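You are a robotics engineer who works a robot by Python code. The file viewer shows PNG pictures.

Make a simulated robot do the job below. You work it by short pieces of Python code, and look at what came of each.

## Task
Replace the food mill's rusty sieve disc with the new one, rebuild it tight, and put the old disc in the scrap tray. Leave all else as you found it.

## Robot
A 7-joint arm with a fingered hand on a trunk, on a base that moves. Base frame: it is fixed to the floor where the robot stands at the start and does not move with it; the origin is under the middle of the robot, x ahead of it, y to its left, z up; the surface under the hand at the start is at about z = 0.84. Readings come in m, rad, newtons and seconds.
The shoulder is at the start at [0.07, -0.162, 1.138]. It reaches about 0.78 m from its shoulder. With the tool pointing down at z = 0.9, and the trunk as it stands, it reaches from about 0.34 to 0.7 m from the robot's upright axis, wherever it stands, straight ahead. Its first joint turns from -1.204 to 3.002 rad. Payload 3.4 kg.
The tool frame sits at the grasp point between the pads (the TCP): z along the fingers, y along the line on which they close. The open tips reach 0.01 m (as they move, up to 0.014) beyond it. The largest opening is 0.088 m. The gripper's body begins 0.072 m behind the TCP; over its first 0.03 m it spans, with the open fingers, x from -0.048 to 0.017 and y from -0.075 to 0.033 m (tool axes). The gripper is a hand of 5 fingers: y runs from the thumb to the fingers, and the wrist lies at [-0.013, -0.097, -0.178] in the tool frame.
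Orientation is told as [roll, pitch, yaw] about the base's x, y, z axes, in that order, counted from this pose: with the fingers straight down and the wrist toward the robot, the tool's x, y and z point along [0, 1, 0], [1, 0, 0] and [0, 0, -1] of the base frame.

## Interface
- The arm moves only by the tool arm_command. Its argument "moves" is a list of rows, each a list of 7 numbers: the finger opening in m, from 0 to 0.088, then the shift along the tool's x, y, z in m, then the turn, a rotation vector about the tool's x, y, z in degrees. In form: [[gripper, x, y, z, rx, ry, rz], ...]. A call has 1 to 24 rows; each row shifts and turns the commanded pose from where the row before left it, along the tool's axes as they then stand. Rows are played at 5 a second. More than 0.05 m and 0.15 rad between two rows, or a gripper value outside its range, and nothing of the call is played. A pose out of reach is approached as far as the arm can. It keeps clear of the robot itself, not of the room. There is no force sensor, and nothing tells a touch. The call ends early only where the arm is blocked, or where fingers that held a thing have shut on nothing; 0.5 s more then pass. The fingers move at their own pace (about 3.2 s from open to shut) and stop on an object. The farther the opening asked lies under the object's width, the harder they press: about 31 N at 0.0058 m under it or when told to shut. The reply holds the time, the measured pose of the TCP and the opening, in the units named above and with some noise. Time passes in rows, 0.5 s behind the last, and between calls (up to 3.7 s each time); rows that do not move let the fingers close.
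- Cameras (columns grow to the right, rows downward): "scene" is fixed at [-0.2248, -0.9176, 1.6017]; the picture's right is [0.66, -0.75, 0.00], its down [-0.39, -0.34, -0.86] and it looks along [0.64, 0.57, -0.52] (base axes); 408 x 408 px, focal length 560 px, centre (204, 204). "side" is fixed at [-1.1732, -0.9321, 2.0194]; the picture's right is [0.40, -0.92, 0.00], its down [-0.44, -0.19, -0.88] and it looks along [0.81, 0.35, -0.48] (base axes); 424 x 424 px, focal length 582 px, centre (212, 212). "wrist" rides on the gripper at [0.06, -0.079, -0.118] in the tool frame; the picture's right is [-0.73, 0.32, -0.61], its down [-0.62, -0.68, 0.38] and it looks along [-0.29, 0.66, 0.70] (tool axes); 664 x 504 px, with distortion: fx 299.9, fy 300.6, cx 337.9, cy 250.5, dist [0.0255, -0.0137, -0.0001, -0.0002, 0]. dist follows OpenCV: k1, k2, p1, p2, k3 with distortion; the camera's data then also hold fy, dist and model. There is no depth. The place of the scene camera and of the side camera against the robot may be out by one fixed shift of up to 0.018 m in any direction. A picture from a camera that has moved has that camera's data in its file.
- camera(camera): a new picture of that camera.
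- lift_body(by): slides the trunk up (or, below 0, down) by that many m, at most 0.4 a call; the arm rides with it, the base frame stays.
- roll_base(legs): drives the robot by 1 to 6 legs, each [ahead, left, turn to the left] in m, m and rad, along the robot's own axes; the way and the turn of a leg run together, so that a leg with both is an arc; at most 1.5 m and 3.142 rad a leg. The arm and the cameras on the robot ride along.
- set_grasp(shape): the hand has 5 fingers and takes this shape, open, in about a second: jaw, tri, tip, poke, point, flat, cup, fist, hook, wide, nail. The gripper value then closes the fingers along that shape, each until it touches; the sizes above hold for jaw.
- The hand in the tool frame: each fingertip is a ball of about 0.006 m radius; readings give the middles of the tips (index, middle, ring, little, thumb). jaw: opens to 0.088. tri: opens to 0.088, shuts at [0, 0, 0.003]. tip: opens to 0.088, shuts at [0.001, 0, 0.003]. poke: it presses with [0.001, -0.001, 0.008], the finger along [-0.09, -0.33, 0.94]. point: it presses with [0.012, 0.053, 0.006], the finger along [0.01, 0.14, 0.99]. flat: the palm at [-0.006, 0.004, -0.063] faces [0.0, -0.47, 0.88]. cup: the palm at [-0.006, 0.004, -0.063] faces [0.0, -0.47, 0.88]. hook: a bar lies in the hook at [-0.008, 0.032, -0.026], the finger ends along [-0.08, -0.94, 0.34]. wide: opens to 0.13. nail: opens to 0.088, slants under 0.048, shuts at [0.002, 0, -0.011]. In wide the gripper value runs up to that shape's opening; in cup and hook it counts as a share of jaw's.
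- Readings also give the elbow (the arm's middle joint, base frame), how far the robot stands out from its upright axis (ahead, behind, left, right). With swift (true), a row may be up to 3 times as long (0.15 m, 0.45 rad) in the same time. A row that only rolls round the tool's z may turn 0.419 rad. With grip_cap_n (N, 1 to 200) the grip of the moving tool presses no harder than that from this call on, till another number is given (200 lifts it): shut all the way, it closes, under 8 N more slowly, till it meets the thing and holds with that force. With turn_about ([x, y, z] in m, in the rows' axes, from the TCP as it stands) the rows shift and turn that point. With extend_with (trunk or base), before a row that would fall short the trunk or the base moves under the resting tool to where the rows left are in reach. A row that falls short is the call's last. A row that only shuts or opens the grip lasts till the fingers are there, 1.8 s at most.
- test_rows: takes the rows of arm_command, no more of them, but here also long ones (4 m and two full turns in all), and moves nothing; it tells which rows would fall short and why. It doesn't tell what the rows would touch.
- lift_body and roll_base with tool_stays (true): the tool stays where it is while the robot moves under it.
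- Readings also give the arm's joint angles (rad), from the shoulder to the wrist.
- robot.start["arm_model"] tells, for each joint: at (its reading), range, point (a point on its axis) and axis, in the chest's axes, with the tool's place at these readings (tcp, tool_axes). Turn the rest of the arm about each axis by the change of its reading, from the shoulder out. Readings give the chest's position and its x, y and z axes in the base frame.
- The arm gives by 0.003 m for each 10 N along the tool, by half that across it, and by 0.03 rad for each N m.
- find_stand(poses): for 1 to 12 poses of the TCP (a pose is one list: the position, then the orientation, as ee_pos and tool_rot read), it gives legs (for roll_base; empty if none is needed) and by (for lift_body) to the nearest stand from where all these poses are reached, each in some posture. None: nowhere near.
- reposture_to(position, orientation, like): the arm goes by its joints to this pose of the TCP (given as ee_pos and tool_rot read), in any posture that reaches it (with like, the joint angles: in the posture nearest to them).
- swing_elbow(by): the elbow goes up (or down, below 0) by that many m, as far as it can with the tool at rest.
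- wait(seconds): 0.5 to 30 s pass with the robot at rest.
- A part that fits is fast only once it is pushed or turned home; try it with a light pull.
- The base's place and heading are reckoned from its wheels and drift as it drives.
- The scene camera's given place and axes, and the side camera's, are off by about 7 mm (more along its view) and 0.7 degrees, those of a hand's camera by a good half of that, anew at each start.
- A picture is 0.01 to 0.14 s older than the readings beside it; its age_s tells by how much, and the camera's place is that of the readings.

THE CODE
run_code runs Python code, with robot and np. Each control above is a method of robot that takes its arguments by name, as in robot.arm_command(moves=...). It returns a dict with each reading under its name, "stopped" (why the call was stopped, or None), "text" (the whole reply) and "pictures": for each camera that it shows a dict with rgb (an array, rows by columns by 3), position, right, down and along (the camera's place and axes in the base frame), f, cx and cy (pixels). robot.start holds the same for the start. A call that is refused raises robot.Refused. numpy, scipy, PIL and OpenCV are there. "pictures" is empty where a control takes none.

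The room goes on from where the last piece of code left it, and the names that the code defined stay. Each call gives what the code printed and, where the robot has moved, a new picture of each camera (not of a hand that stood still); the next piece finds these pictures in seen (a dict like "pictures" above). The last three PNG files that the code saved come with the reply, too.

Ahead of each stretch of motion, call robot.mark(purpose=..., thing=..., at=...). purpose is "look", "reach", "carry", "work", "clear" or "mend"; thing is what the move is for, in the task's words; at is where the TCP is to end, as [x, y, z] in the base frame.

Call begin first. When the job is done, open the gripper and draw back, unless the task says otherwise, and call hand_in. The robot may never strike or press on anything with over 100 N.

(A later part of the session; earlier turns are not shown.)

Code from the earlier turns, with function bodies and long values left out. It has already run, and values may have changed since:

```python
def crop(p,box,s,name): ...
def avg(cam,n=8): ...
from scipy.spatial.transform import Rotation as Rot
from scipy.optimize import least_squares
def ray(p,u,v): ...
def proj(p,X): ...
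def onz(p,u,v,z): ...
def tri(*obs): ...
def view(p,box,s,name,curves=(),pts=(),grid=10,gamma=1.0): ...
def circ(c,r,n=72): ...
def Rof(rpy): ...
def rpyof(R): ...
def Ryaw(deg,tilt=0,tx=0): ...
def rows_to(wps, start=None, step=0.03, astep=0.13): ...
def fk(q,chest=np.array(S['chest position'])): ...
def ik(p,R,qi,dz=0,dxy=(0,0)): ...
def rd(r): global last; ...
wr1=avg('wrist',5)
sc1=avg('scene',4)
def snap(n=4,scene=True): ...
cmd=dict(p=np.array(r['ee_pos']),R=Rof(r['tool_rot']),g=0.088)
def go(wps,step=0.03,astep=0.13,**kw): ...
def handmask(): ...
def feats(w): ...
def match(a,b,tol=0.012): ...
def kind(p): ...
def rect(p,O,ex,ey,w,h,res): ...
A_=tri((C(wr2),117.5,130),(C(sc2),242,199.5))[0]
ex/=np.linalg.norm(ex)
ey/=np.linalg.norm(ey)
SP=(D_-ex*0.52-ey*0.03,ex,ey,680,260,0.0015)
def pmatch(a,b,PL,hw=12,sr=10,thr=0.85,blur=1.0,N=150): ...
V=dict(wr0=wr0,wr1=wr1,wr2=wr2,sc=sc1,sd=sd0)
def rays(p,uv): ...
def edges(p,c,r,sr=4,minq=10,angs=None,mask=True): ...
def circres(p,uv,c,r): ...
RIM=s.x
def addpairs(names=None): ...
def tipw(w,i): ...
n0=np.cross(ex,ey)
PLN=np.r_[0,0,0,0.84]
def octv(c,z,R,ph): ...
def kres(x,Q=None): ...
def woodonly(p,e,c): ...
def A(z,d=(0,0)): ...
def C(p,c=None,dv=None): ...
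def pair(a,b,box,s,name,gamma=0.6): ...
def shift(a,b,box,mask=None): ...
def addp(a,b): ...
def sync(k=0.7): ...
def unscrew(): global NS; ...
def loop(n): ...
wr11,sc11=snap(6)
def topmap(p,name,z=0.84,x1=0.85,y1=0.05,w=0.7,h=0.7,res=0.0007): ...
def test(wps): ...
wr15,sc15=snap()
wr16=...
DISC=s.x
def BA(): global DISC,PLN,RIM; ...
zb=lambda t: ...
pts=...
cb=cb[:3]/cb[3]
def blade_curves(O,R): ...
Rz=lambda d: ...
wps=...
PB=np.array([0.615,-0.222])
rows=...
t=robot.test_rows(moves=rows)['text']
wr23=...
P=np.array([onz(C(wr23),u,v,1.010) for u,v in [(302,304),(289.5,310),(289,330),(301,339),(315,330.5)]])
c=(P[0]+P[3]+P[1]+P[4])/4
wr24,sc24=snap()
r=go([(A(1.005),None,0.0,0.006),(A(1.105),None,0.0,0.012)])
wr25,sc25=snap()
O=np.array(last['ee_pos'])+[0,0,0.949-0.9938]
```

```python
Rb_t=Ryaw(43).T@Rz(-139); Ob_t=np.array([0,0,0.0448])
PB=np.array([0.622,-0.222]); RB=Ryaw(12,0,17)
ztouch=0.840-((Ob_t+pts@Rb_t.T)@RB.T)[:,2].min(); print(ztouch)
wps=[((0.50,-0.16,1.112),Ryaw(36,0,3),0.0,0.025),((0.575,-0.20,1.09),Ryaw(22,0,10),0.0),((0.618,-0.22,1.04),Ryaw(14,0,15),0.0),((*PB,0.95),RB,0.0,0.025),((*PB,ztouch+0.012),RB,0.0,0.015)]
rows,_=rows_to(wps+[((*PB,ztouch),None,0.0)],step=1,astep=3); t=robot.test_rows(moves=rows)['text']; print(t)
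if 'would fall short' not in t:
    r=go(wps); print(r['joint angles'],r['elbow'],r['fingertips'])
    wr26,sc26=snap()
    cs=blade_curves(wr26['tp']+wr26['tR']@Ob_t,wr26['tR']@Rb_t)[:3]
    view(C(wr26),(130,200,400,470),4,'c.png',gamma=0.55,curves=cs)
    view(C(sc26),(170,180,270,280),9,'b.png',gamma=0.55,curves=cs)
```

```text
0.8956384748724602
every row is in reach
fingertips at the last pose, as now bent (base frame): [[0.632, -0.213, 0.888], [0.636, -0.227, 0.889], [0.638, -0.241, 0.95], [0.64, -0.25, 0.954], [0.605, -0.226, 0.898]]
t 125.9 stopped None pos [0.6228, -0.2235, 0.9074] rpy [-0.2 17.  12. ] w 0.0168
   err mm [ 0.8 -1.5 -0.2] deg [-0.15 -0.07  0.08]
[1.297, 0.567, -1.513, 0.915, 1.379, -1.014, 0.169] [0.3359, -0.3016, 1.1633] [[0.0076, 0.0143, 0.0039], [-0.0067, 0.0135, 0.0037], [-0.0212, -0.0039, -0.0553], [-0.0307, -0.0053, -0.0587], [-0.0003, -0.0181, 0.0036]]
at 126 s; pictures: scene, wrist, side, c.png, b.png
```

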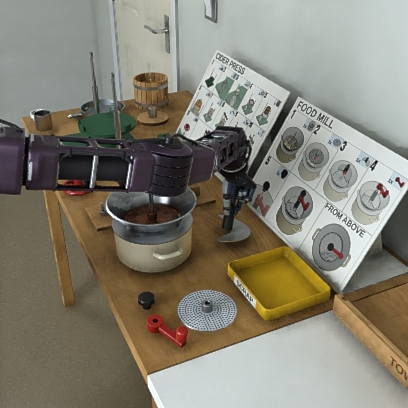

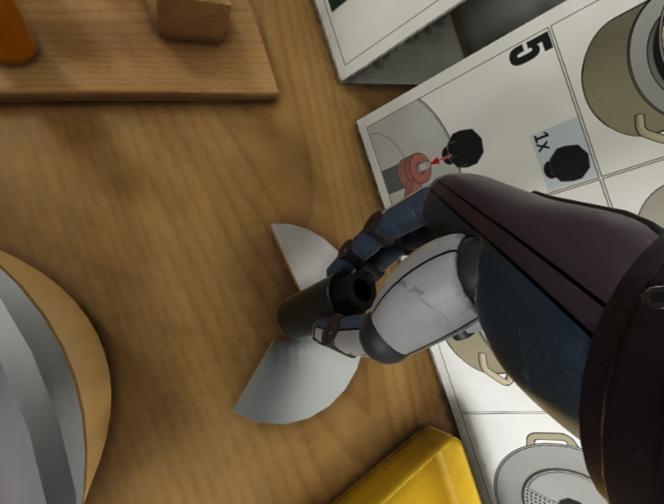

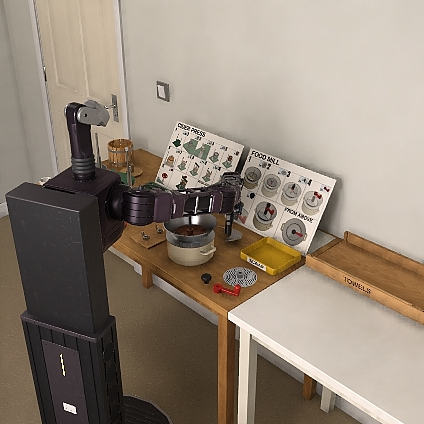

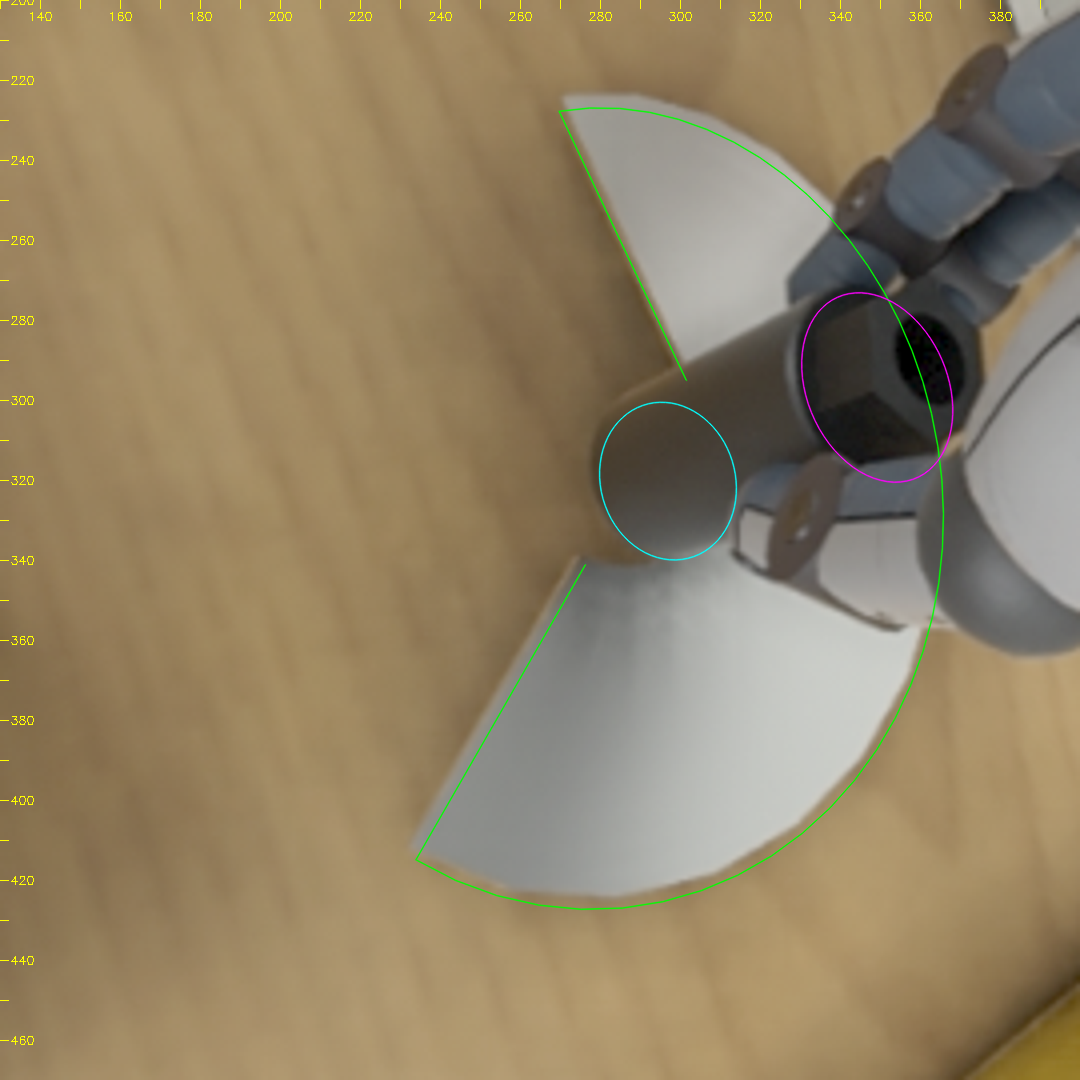

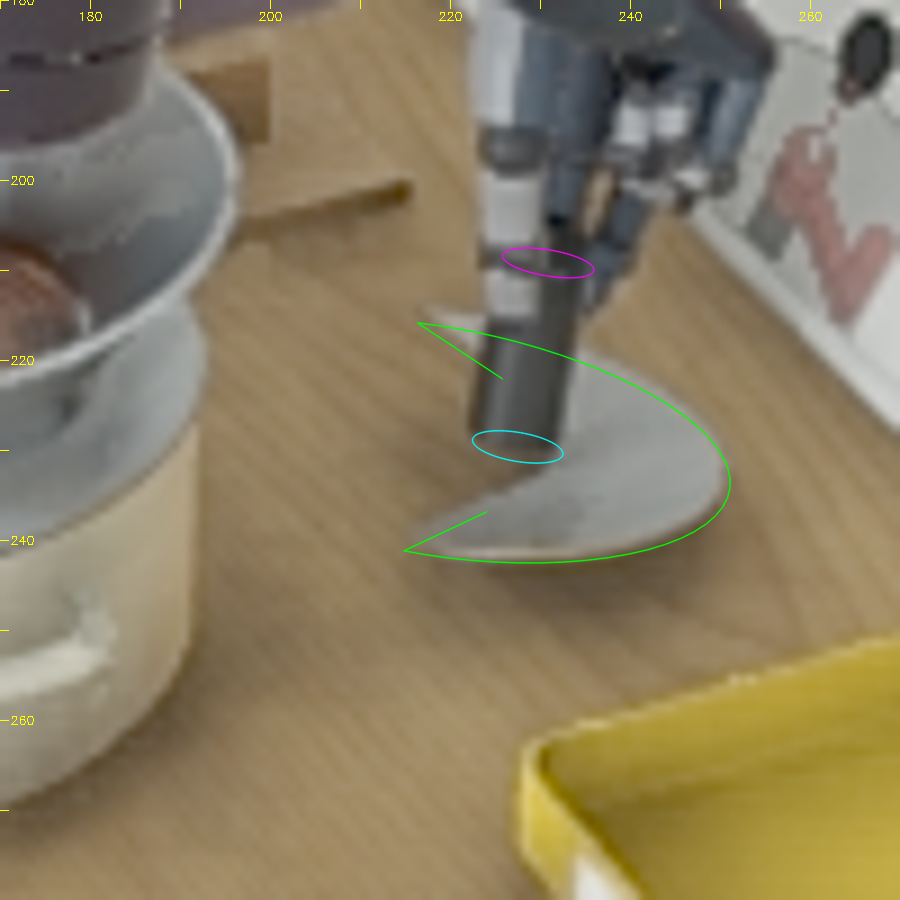

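```python
r=go([((*PB,ztouch+0.003),None,0.0,0.005),((*PB,ztouch-0.001),None,0.0,0.002),(None,None,0.056)]); print(r['fingertips'])
wr27,sc27=snap()
cs=blade_curves(wr27['tp']+wr27['tR']@Ob_t,wr27['tR']@Rb_t)[:3]
view(C(wr27),(130,200,400,470),4,'c.png',gamma=0.55,curves=cs)
view(C(sc27),(170,180,270,280),9,'b.png',gamma=0.55,curves=cs)
```

```text
t 128.2 stopped None pos [0.6233, -0.2236, 0.8944] rpy [-0.2 17.  12. ] w 0.0584
   err mm [ 1.3 -1.6 -0.2] deg [-0.15 -0.07  0.08]
[[0.0071, 0.0347, 0.0037], [-0.0072, 0.0337, 0.0034], [-0.0217, -0.0055, -0.0477], [-0.0306, -0.0065, -0.0541], [0.0005, -0.035, 0.0036]]
at 128 s; pictures: scene, wrist, side, c.png, b.png
```

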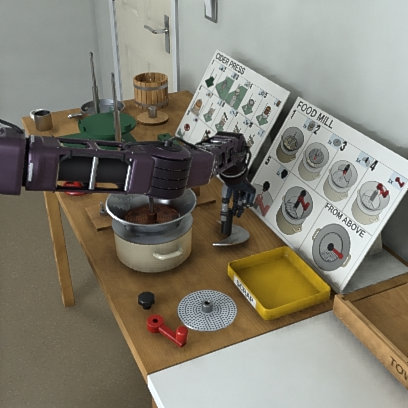

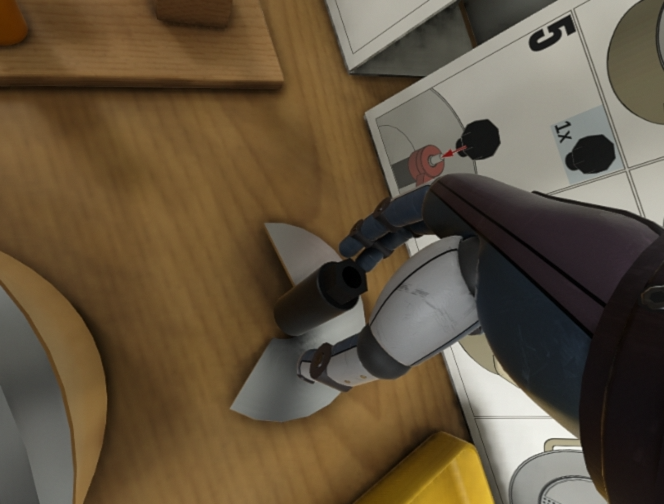

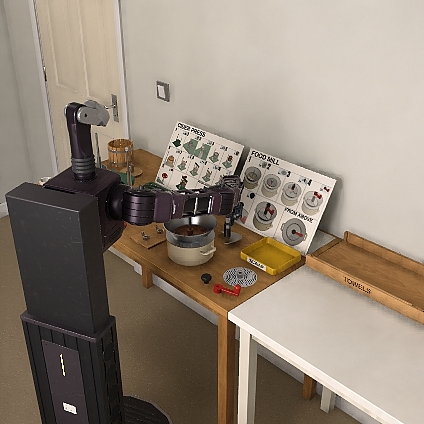

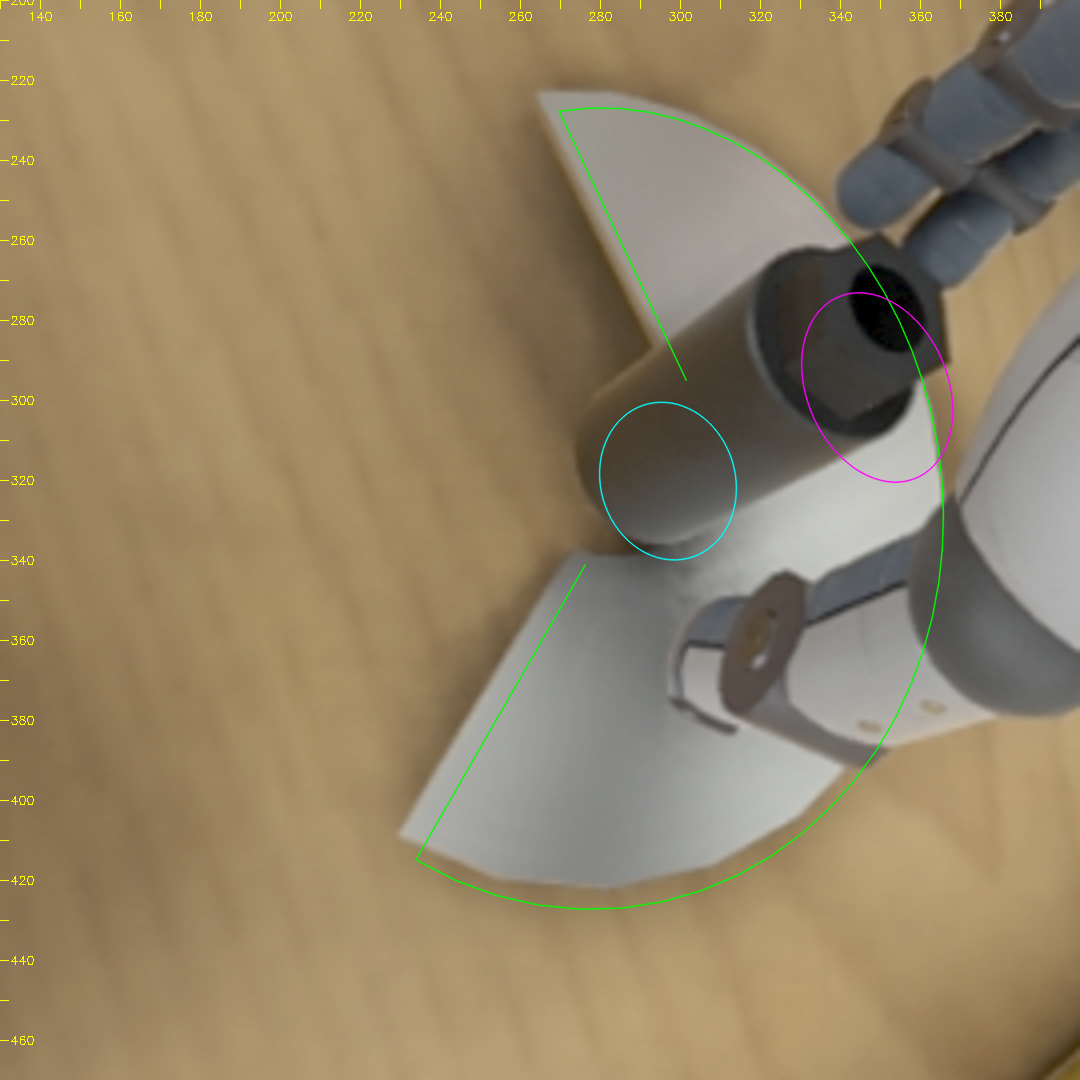

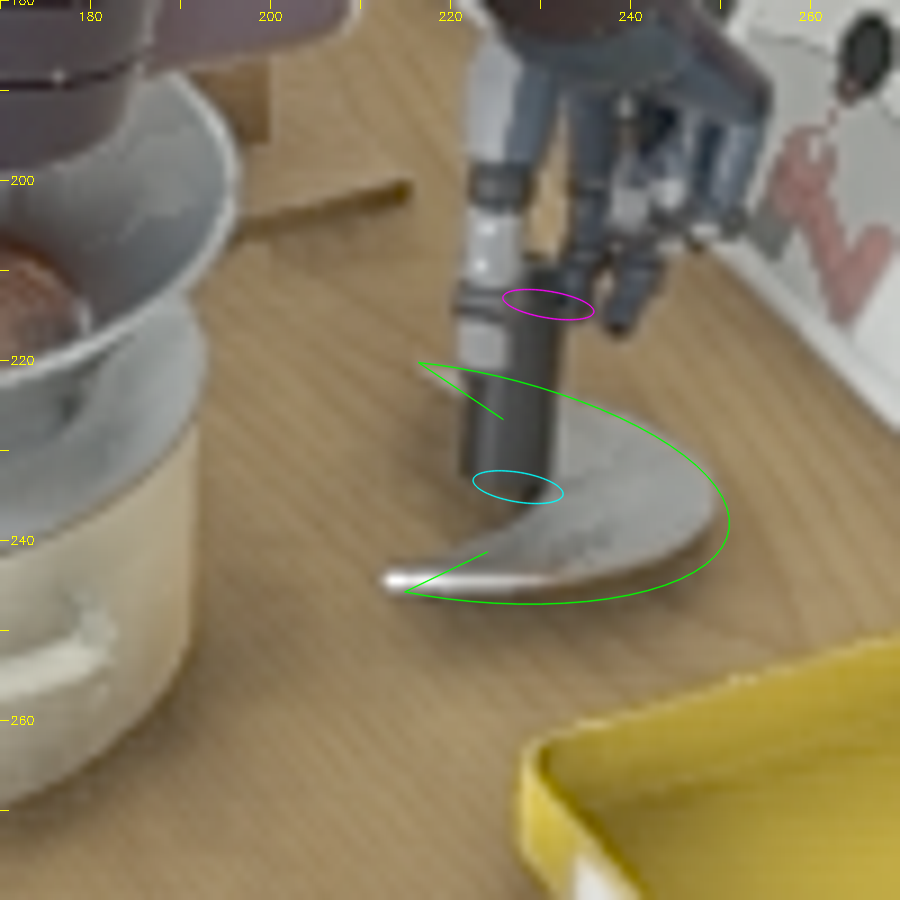

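```python
TC=[onz(C(sc1),u,v,0.868) for u,v in ((228,263),(285,245.5),(331,288),(267,311))]; TCc=np.mean(TC,0); print(np.array(TC),TCc)
for y in (-30,-15,0,15):
    q=np.array(last['joint angles']); o=[]
    for p in (A(1.07),A(0.945)):
        q,e=ik(p,Ryaw(y,27),q,0.1); o.append((q.round(2).tolist(),round(float(e),2)))
    print(y,o)
RD=Ryaw(0,27)
def G(p,R): return np.array(p)-R@np.array([0.0003,-0.0005,0.003])   # TCP for a grasp centre p
robot.mark(purpose='clear',thing='blade of the food mill',at=[0.63,-0.218,0.95])
r=go([((0.631,-0.217,0.925),None,None,0.016),((0.628,-0.216,0.955),Ryaw(11,0,14),None)])
wr28,sc28=snap(); sync(0.5)
wps=[((0.60,-0.21,1.02),Ryaw(8,8,10),0.046),((0.53,-0.18,1.065),Ryaw(4,18,4),None),(G(A(1.062,(0.012,-0.005)),RD),RD,None),(G(A(1.045),RD),RD,None),(G(A(1.00),RD),RD,None,0.016)]
rows,_=rows_to(wps+[(G(A(0.943),RD),None,0.0),(G(A(1.06),RD),None,0.0),((0.5,-0.3,1.04),Ryaw(-20,27),0),((*TCc[:2],0.86),Ryaw(-35,27),0),((0.5,-0.4,0.93),Ryaw(-25,27),0),((*DISC[:2],0.855),Ryaw(-10,27),0)],step=1,astep=3); t=robot.test_rows(moves=rows)['text']; print(t)
if 'would fall short' not in t:
    robot.mark(purpose='reach',thing='rusty sieve disc',at=list(G(A(0.943),RD)))
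    r=go(wps); print(r['joint angles'],r['elbow'],r['fingertips'])
    wr29,sc29=snap()
    cs=[circ(A(0.950),0.011),circ(A(0.932),0.011),circ(A(1.032),0.004),circ(A(0.932),0.06),circ(RIM[:3],RIM[3]),np.array([A(1.032),A(1.089)])]
    view(C(wr29),(160,200,480,470),3.5,'c.png',gamma=0.55,curves=cs)
    view(C(sc29),(100,130,260,260),6,'b.png',gamma=0.55,curves=cs)
```

```text
[[ 0.5077 -0.3127  0.868 ]
 [ 0.6432 -0.3671  0.868 ]
 [ 0.5832 -0.5215  0.868 ]
 [ 0.4412 -0.4653  0.868 ]] [ 0.5438 -0.4167  0.868 ]
-30 [([1.95, 1.01, -2.08, 2.43, 0.74, -1.23, 2.32], 0.01), ([1.27, 1.0, -1.81, 2.29, 0.3, -1.23, 2.3], 0.01)]
-15 [([1.68, 1.16, -1.76, 2.37, 0.84, -1.06, 1.85], 0.01), ([1.01, 1.1, -1.48, 2.23, 0.41, -0.97, 1.86], 0.0)]
0 [([1.46, 1.22, -1.51, 2.27, 1.07, -0.9, 1.37], 0.0), ([0.9, 1.14, -1.31, 2.14, 0.68, -0.75, 1.39], 0.0)]
15 [([1.38, 1.21, -1.4, 2.13, 1.4, -0.82, 0.85], 0.0), ([0.9, 1.13, -1.26, 2.01, 1.12, -0.64, 0.8], 0.0)]
t 129.8 stopped None pos [0.6273, -0.2163, 0.9553] rpy [-0.2 13.8 11.1] w 0.0584
   err mm [-0.7 -0.3  0.3] deg [-0.17 -0.29  0.17]
every row is in reach
fingertips at the last pose, as now bent (base frame): [[0.425, -0.356, 0.855], [0.422, -0.369, 0.849], [0.378, -0.397, 0.888], [0.374, -0.407, 0.888], [0.355, -0.351, 0.853]]
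t 132.9 stopped None pos [0.4527, -0.1389, 1.0019] rpy [27.   0.   0.1] w 0.0458
   err mm [-2.2  0.5 -0.6] deg [-0.01 -0.    0.11]
[1.157, 1.192, -1.412, 2.224, 0.848, -0.82, 1.391] [0.1992, -0.44, 1.1851] [[0.0068, 0.0295, 0.0037], [-0.0084, 0.0288, 0.0035], [-0.0207, -0.0061, -0.0458], [-0.0311, -0.0073, -0.0522], [-0.0004, -0.0292, 0.0025]]
at 133 s; pictures: scene, wrist, side, c.png, b.png
```

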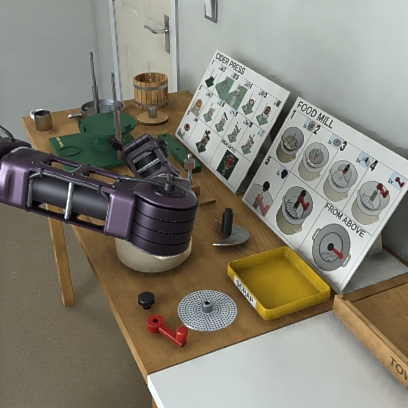

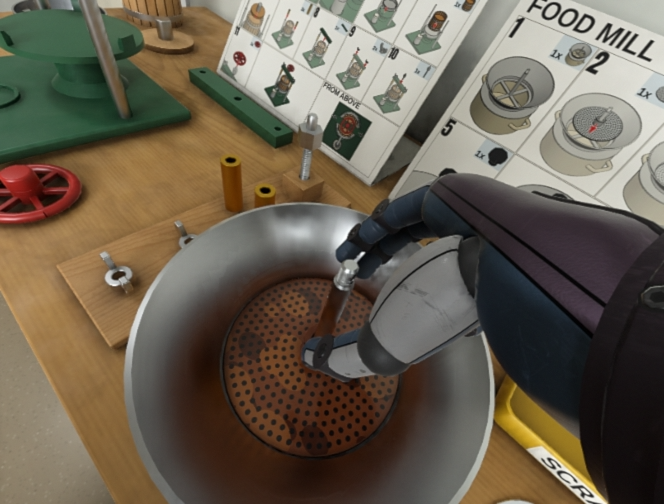

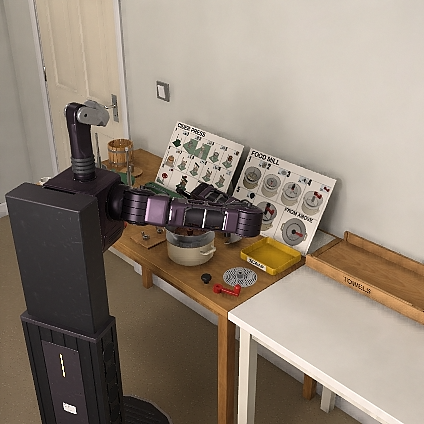

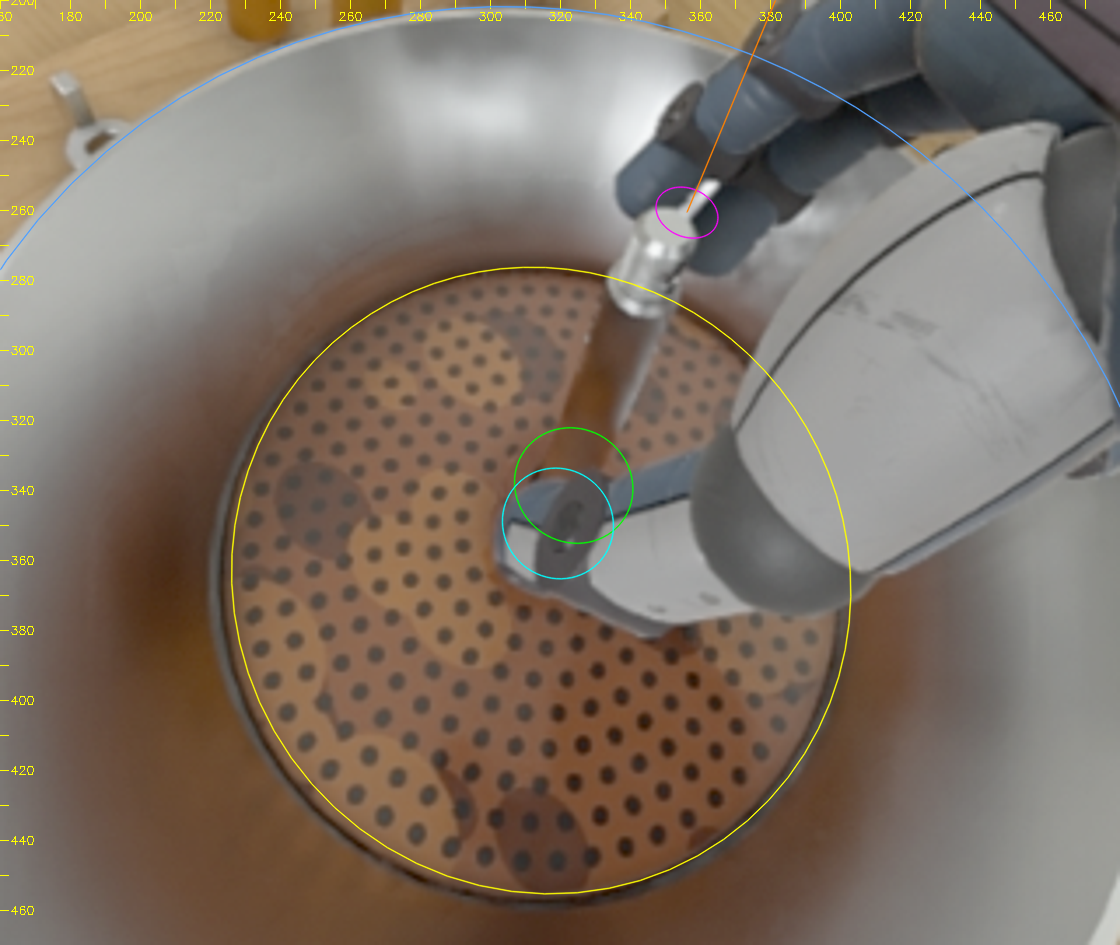

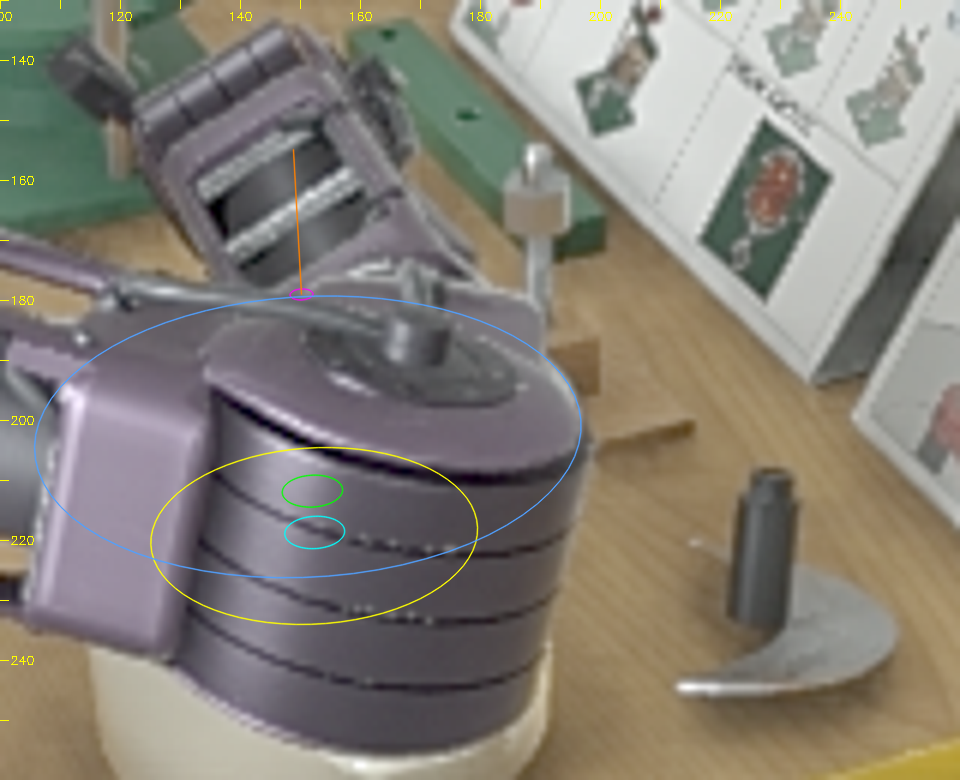

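```python
def refine(w,refs=('wr4','wr16','wr3','wr22'),rim=True,verbose=True):
    n=n0+PLN[0]*ex+PLN[1]*ey; d0=n@A_+PLN[2]; Xs=[];Us=[]
    for k in refs:
        m=np.array(pmatch(V[k],w,SP,blur=1.3,sr=10,N=50))
        if len(m): q=C(V[k]); d=rays(q,m[:,0]); Xs.append(q['position']+d*((d0-n@q['position'])/(d@n))[:,None]); Us.append(m[:,1])
    Xs=np.vstack(Xs) if Xs else np.zeros((0,3)); Us=np.vstack(Us) if Us else np.zeros((0,2))
    for it in range(2):
        e=woodonly(w,edges(w,RIM[:3],RIM[3],sr=6 if it==0 else 3),RIM[:3]) if rim else []
        def f(x):
            q=C(w,None,x); return np.r_[(proj(q,Xs)-Us).ravel() if len(Xs) else [],circres(q,e,RIM[:3],RIM[3])*0.6 if len(e) else [],x/[.0008,.0008,.0008,.002,.002,.002]*0.3]
        s=least_squares(f,w.get('dv',np.zeros(6)),loss='soft_l1',f_scale=0.4,x_scale=0.001); w['dv']=s.x
    if verbose: print('refine',len(Xs),len(e),'dv mm/mrad',(s.x*1000).round(1),'med',np.median(abs(s.fun)).round(2))
    return s.x
def TP_(w): return w['tp']+w.get('dv',np.zeros(6))[:3]
def TR_(w): return Rot.from_rotvec(w.get('dv',np.zeros(6))[3:]).as_matrix()@w['tR']
print('pot',shift(sc1,sc28,(150,245,190,275)),shift(sc1,sc27,(110,235,150,275)))
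refine(wr29,rim=False); refine(wr29); refine(wr25); refine(wr23); refine(wr24)
ST=tri((C(wr29),350.5,266.3),(C(wr25),273,327.5),(C(wr23),322,312.5),(C(wr16),322.7,310.3),(C(wr15),584,108.5),(C(wr11),301,323)); print(ST)
cs=[circ(A(0.950),0.011),circ(A(0.932),0.011),circ(ST[0],0.0035),circ(A(0.932),0.06),circ(RIM[:3],RIM[3])]
view(C(wr29),(160,200,480,470),3.5,'c.png',gamma=0.55,curves=cs)
view(C(wr25),(135,275,295,435),6,'b.png',gamma=0.55,curves=cs)
view(C(wr24),(175,225,375,440),5,'a.png',gamma=0.55,curves=cs)
```

```text
pot [-0.0245 -0.0376] [-0.0109 -0.0057]
refine 95 0 dv mm/mrad [ 2.  -1.2 -0.1 -0.2 -0.   1.5] med 0.06
refine 95 60 dv mm/mrad [ 1.9 -1.4  0.2  0.1  0.6  1.9] med 0.07
refine 42 71 dv mm/mrad [-0.2 -1.8  0.3 -4.1 -2.5  0.9] med 0.03
refine 43 67 dv mm/mrad [ 0.2 -0.3  0.3 -4.2 -2.5  0.5] med 0.05
refine 45 57 dv mm/mrad [ 0.8 -0.6 -1.3 -5.4 -1.1  0.3] med 0.05
(array([ 0.4541, -0.1379,  1.03  ]), [0.0002, 0.0004, 0.0006, 0.0002, 0.001, 0.0004])
at 133 s; pictures: c.png, b.png, a.png
```

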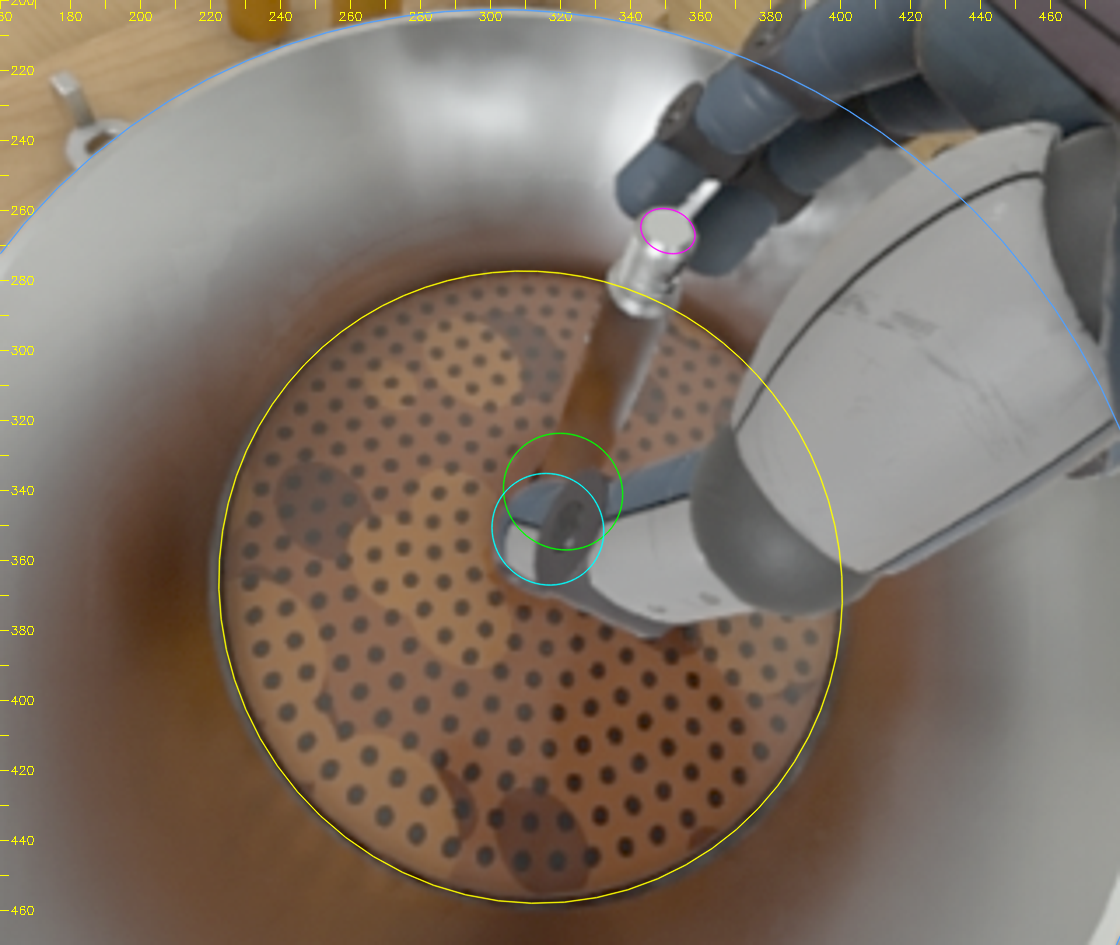

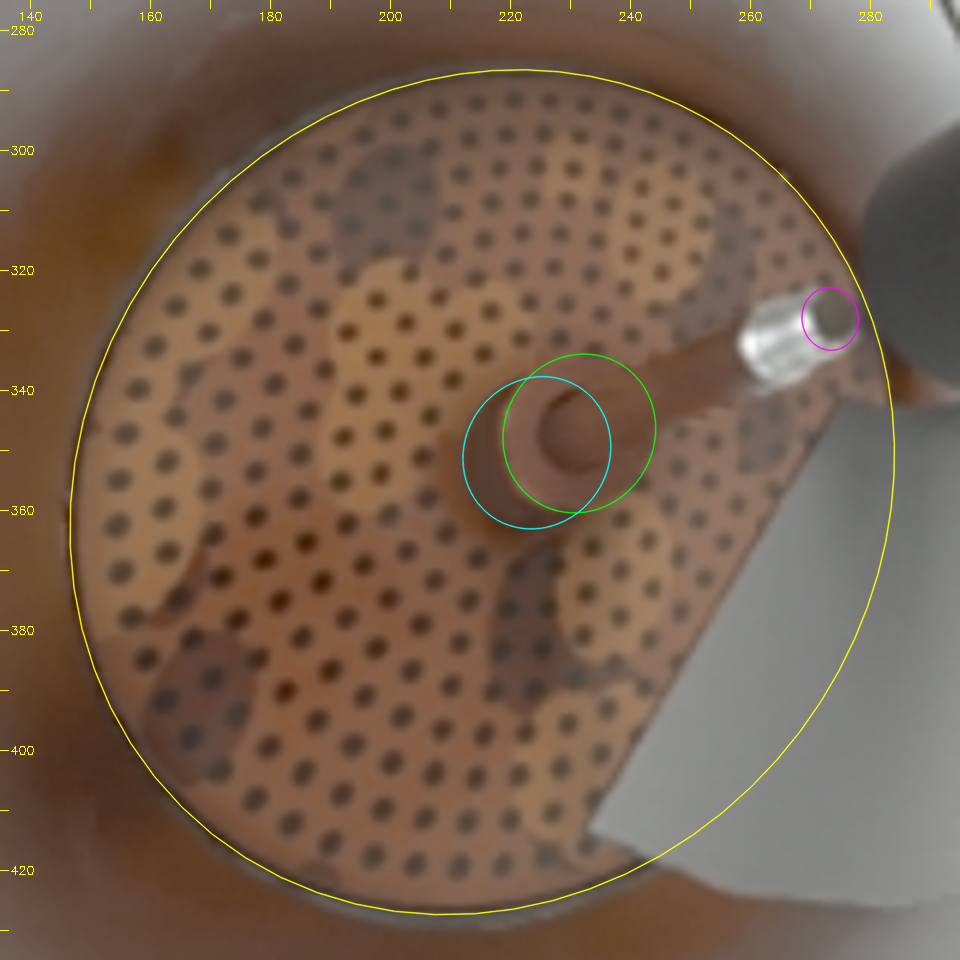

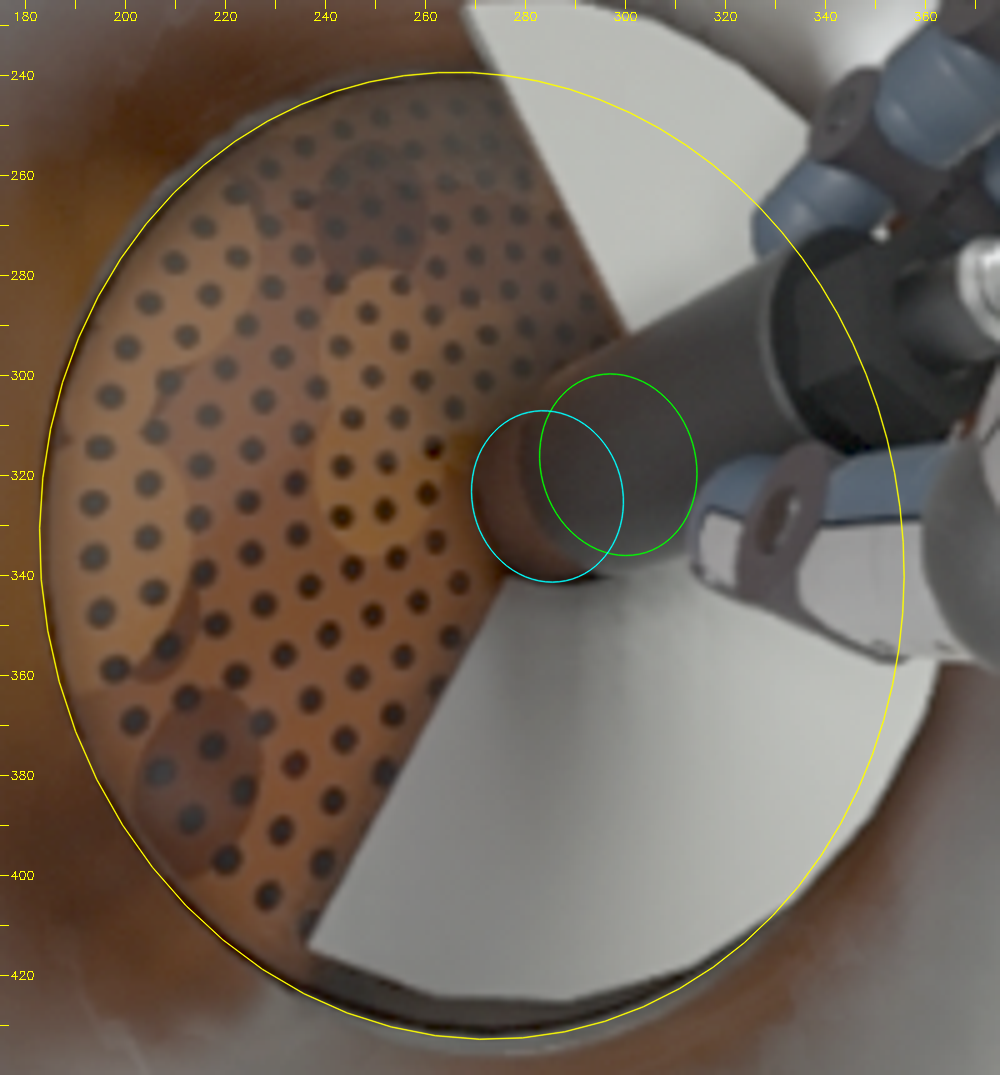

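```python
def vsync(w,k=1.0):
    d=TP_(w)-cmd['p']; print('vsync mm',(d*1000).round(1)); cmd['p']=cmd['p']+k*d
    cmd['R']=Rot.from_rotvec(0.5*Rot.from_matrix(TR_(w)@cmd['R'].T).as_rotvec()).as_matrix()@cmd['R']
vsync(wr29); AXY=np.array([0.4543,-0.1379])
r=go([(G(A(0.96),RD),RD,0.042,0.014),(G(A(0.9422),RD),RD,0.042,0.006)])
wr30,sc30=snap(); refine(wr30); print(TP_(wr30)-cmd['p'],r['fingertips'])
if np.linalg.norm(TP_(wr30)-cmd['p'])<0.002 and not r['stopped']:
    r=go([(None,None,0.0)],grip_cap_n=10); print(r['fingertips'])
wr31,sc31=snap()
pair(wr30,wr31,(270,140,450,380),4,'a.png')
```

```text
vsync mm [-0.3 -0.8 -0.5]
t 134.5 stopped None pos [0.4565, -0.139, 0.9456] rpy [27.   0.   0.1] w 0.0416
   err mm [1.7 0.5 0.9] deg [-0.01 -0.    0.11]
refine 78 40 dv mm/mrad [ 0.2  0.2 -0.2 -0.6 -0.7  1.9] med 0.09
[0.0019 0.0007 0.0006] [[0.0077, 0.0263, 0.0042], [-0.0078, 0.0271, 0.0036], [-0.0209, -0.0055, -0.0479], [-0.0298, -0.0074, -0.0511], [0.0, -0.0282, 0.0029]]
at 135 s; pictures: scene, wrist, side, a.png
```

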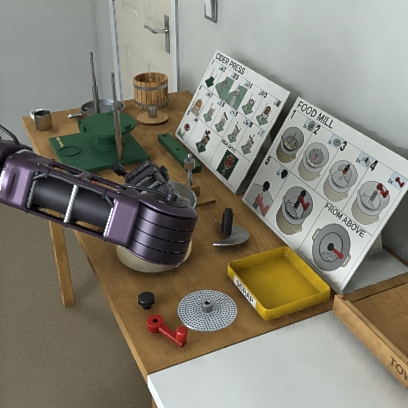

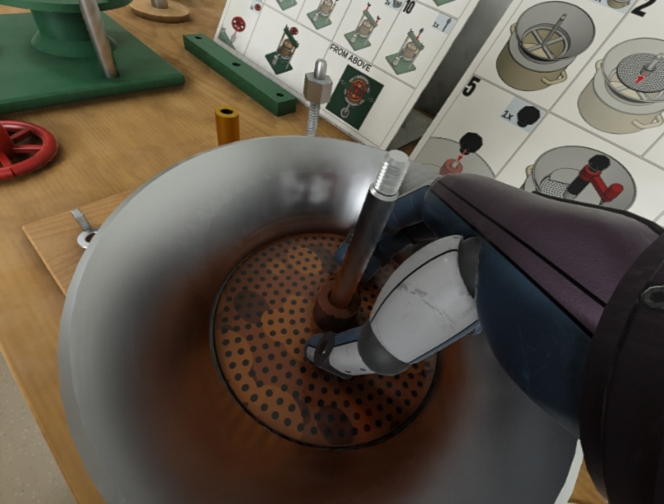

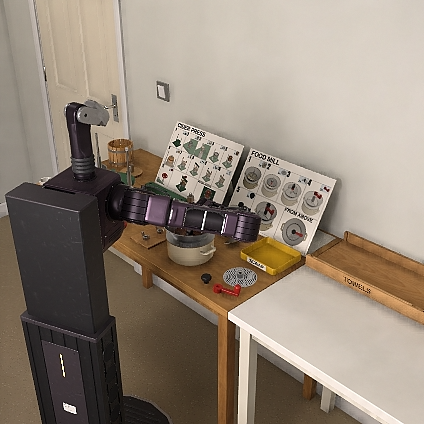

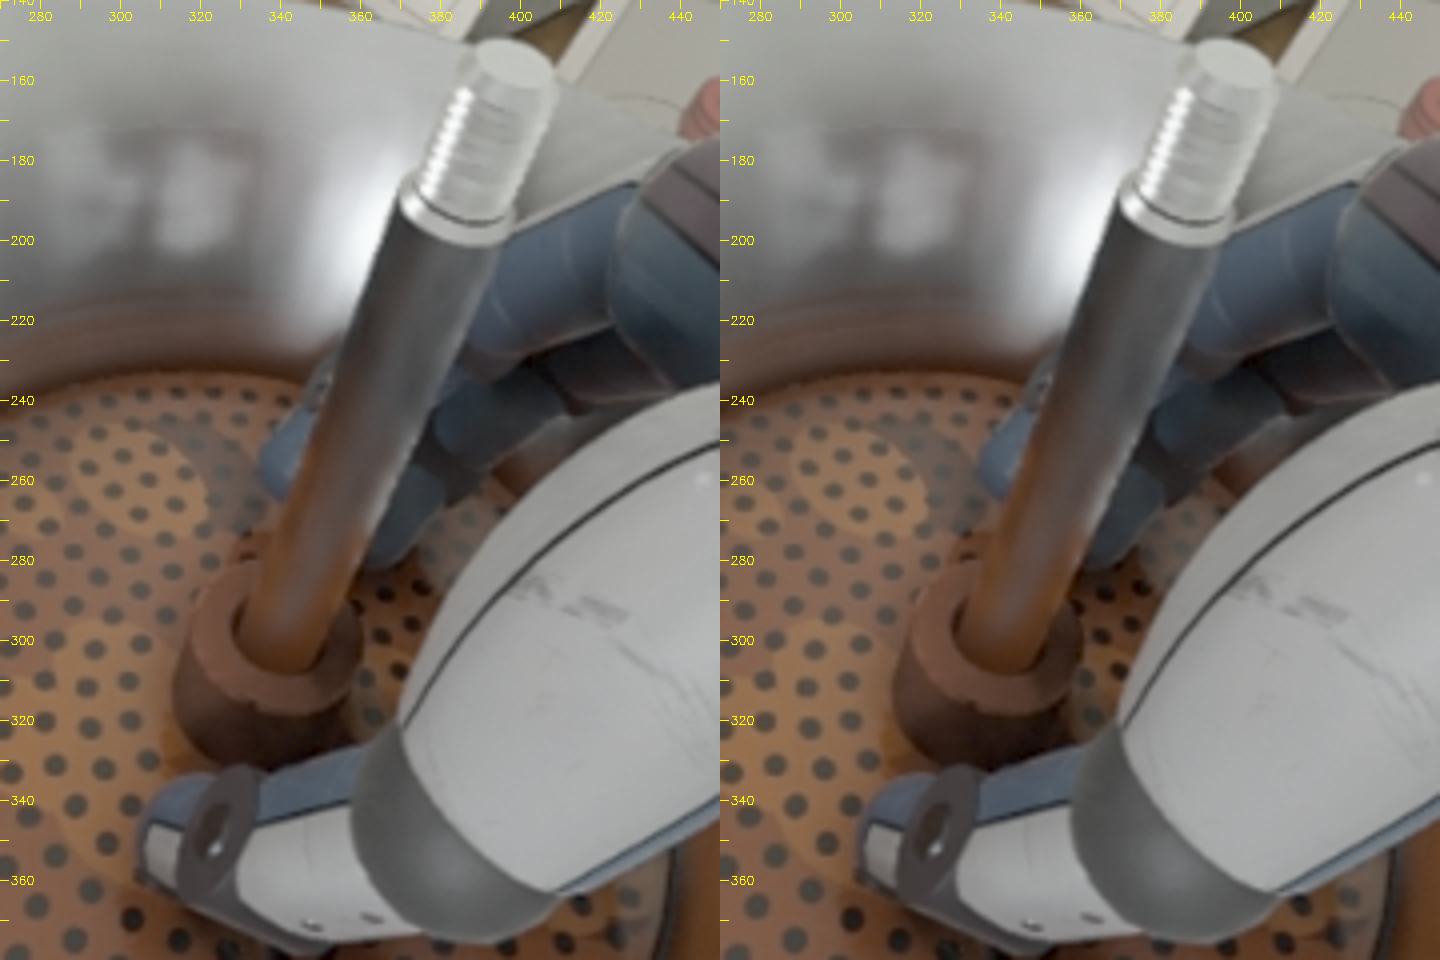

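```python
vsync(wr30,0.8)
r=go([(G(A(0.9422),RD),RD,0.036),(None,None,0.0)],grip_cap_n=10); print(r['fingertips'])
wr31,sc31=snap(); refine(wr31); print(TP_(wr31)-cmd['p'])
robot.mark(purpose='carry',thing='rusty sieve disc',at=[0.543,-0.418,0.86])
r=go([(G(A(0.962),RD),RD,0.0,0.005)]); print(r['fingertips'])
wr32,sc32=snap(); refine(wr32); print(TP_(wr32)-cmd['p'])
pair(wr31,wr32,(200,140,460,460),3,'a.png')
```

```text
vsync mm [1.9 0.7 0.6]
t 135.8 stopped None pos [0.454, -0.1404, 0.9455] rpy [27.1  0.  -0.3] w 0.023
   err mm [-0.8 -0.9  0.8] deg [ 0.1  -0.   -0.34]
[[0.0071, 0.0159, 0.0036], [-0.0069, 0.0155, 0.0019], [-0.0211, -0.0061, -0.0536], [-0.0302, -0.0075, -0.0568], [0.0007, -0.0136, 0.0011]]
refine 76 40 dv mm/mrad [-0.3 -0.1 -0.6 -1.6  0.6  1.1] med 0.09
[-0.0011 -0.001   0.0002]
t 137.2 stopped None pos [0.4536, -0.1406, 0.9626] rpy [27.1  0.  -0.5] w 0.0193
   err mm [-1.2 -1.1 -1.9] deg [ 0.1  -0.   -0.46]
[[0.0073, 0.0144, 0.0039], [-0.0074, 0.0131, 0.002], [-0.0204, -0.0043, -0.0553], [-0.031, -0.0044, -0.0585], [0.0, -0.014, 0.0023]]
refine 83 55 dv mm/mrad [ 0.6  0.1  0.6 -2.3  0.6  1.9] med 0.09
[-0.0006 -0.001  -0.0013]
at 137 s; pictures: scene, wrist, side, a.png
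```

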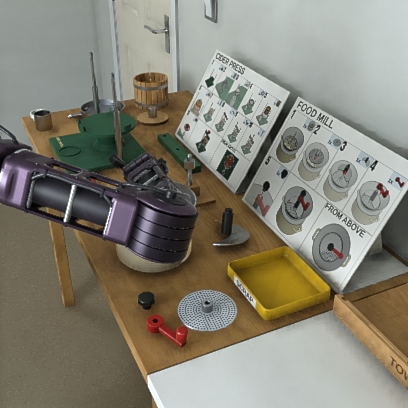

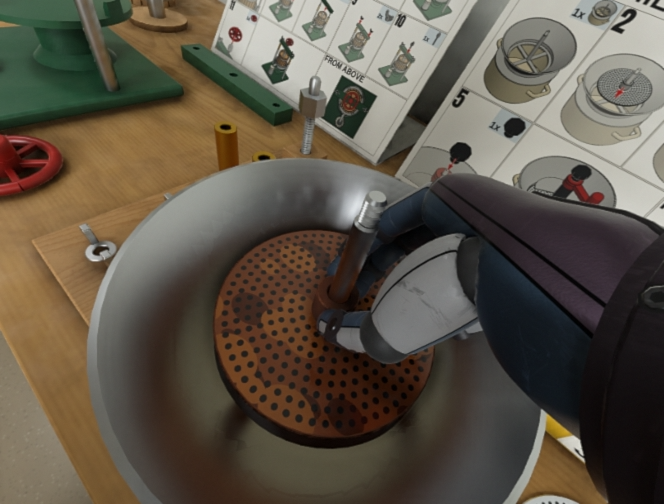

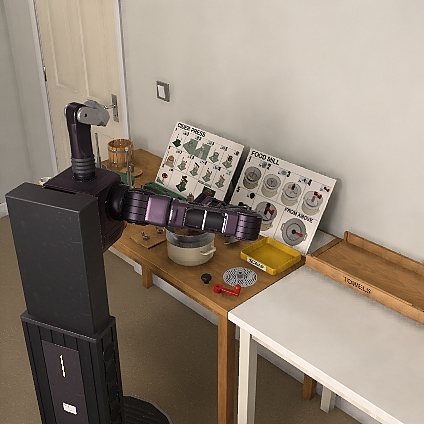

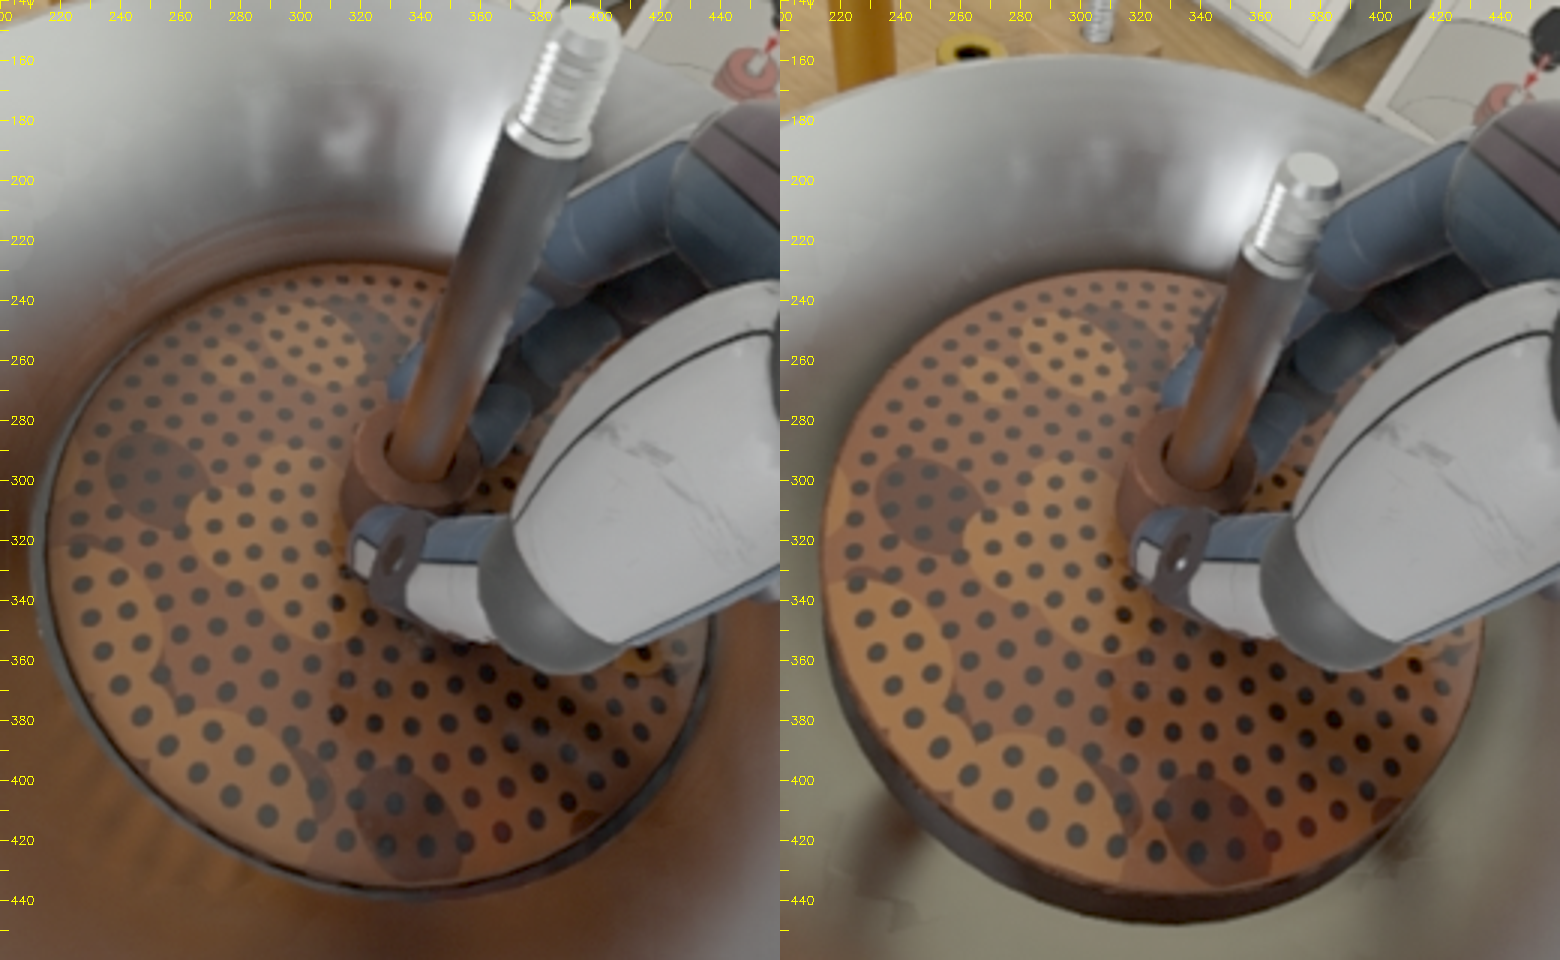

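```python
r=go([(G(A(1.058,(0.0004,0.0005)),RD),RD,0.0,0.011)]); print(r['fingertips'])
wr33,sc33=snap(); refine(wr33); print(TP_(wr33)-cmd['p'])
def tray_curves(x):
    cx,cy,a,b,ph,zt=x; o=[]
    for sx,sy,t0 in ((1,1,0),(-1,1,90),(-1,-1,180),(1,-1,270)):
        for t in np.radians(np.linspace(t0,t0+90,5)): o.append([sx*(a-.01)+.01*np.cos(t),sy*(b-.01)+.01*np.sin(t),0])
    o=np.array(o+o[:1])@Rz(ph).T+[cx,cy,0]; return [o+[0,0,zt],o+[0,0,0.84]]
TR=[0.5438,-0.4167,0.076,0.086,-23,0.868]
view(C(wr33),(160,200,520,504),3,'a.png',gamma=0.6,curves=[circ(ST[0],0.0035)])
view(C(wr1),(370,330,500,504),5,'b.png',gamma=0.8,curves=tray_curves(TR))
view(C(sc1),(215,230,345,330),8,'c.png',gamma=0.8,curves=tray_curves(TR))
```

```text
t 139.5 stopped None pos [0.455, -0.1391, 1.0607] rpy [27.1  0.  -0.3] w 0.0171
   err mm [-0.2 -0.1  0.2] deg [ 0.1  -0.   -0.34]
[[0.0073, 0.0154, 0.004], [-0.0073, 0.0136, 0.0033], [-0.0204, -0.0043, -0.0553], [-0.031, -0.0044, -0.0585], [0.0029, -0.013, 0.0017]]
refine 86 45 dv mm/mrad [-0.5 -0.8  0.5 -1.2  0.   1.6] med 0.05
[-0.0007 -0.0008  0.0006]
at 140 s; pictures: scene, wrist, side, a.png, b.png, c.png
```

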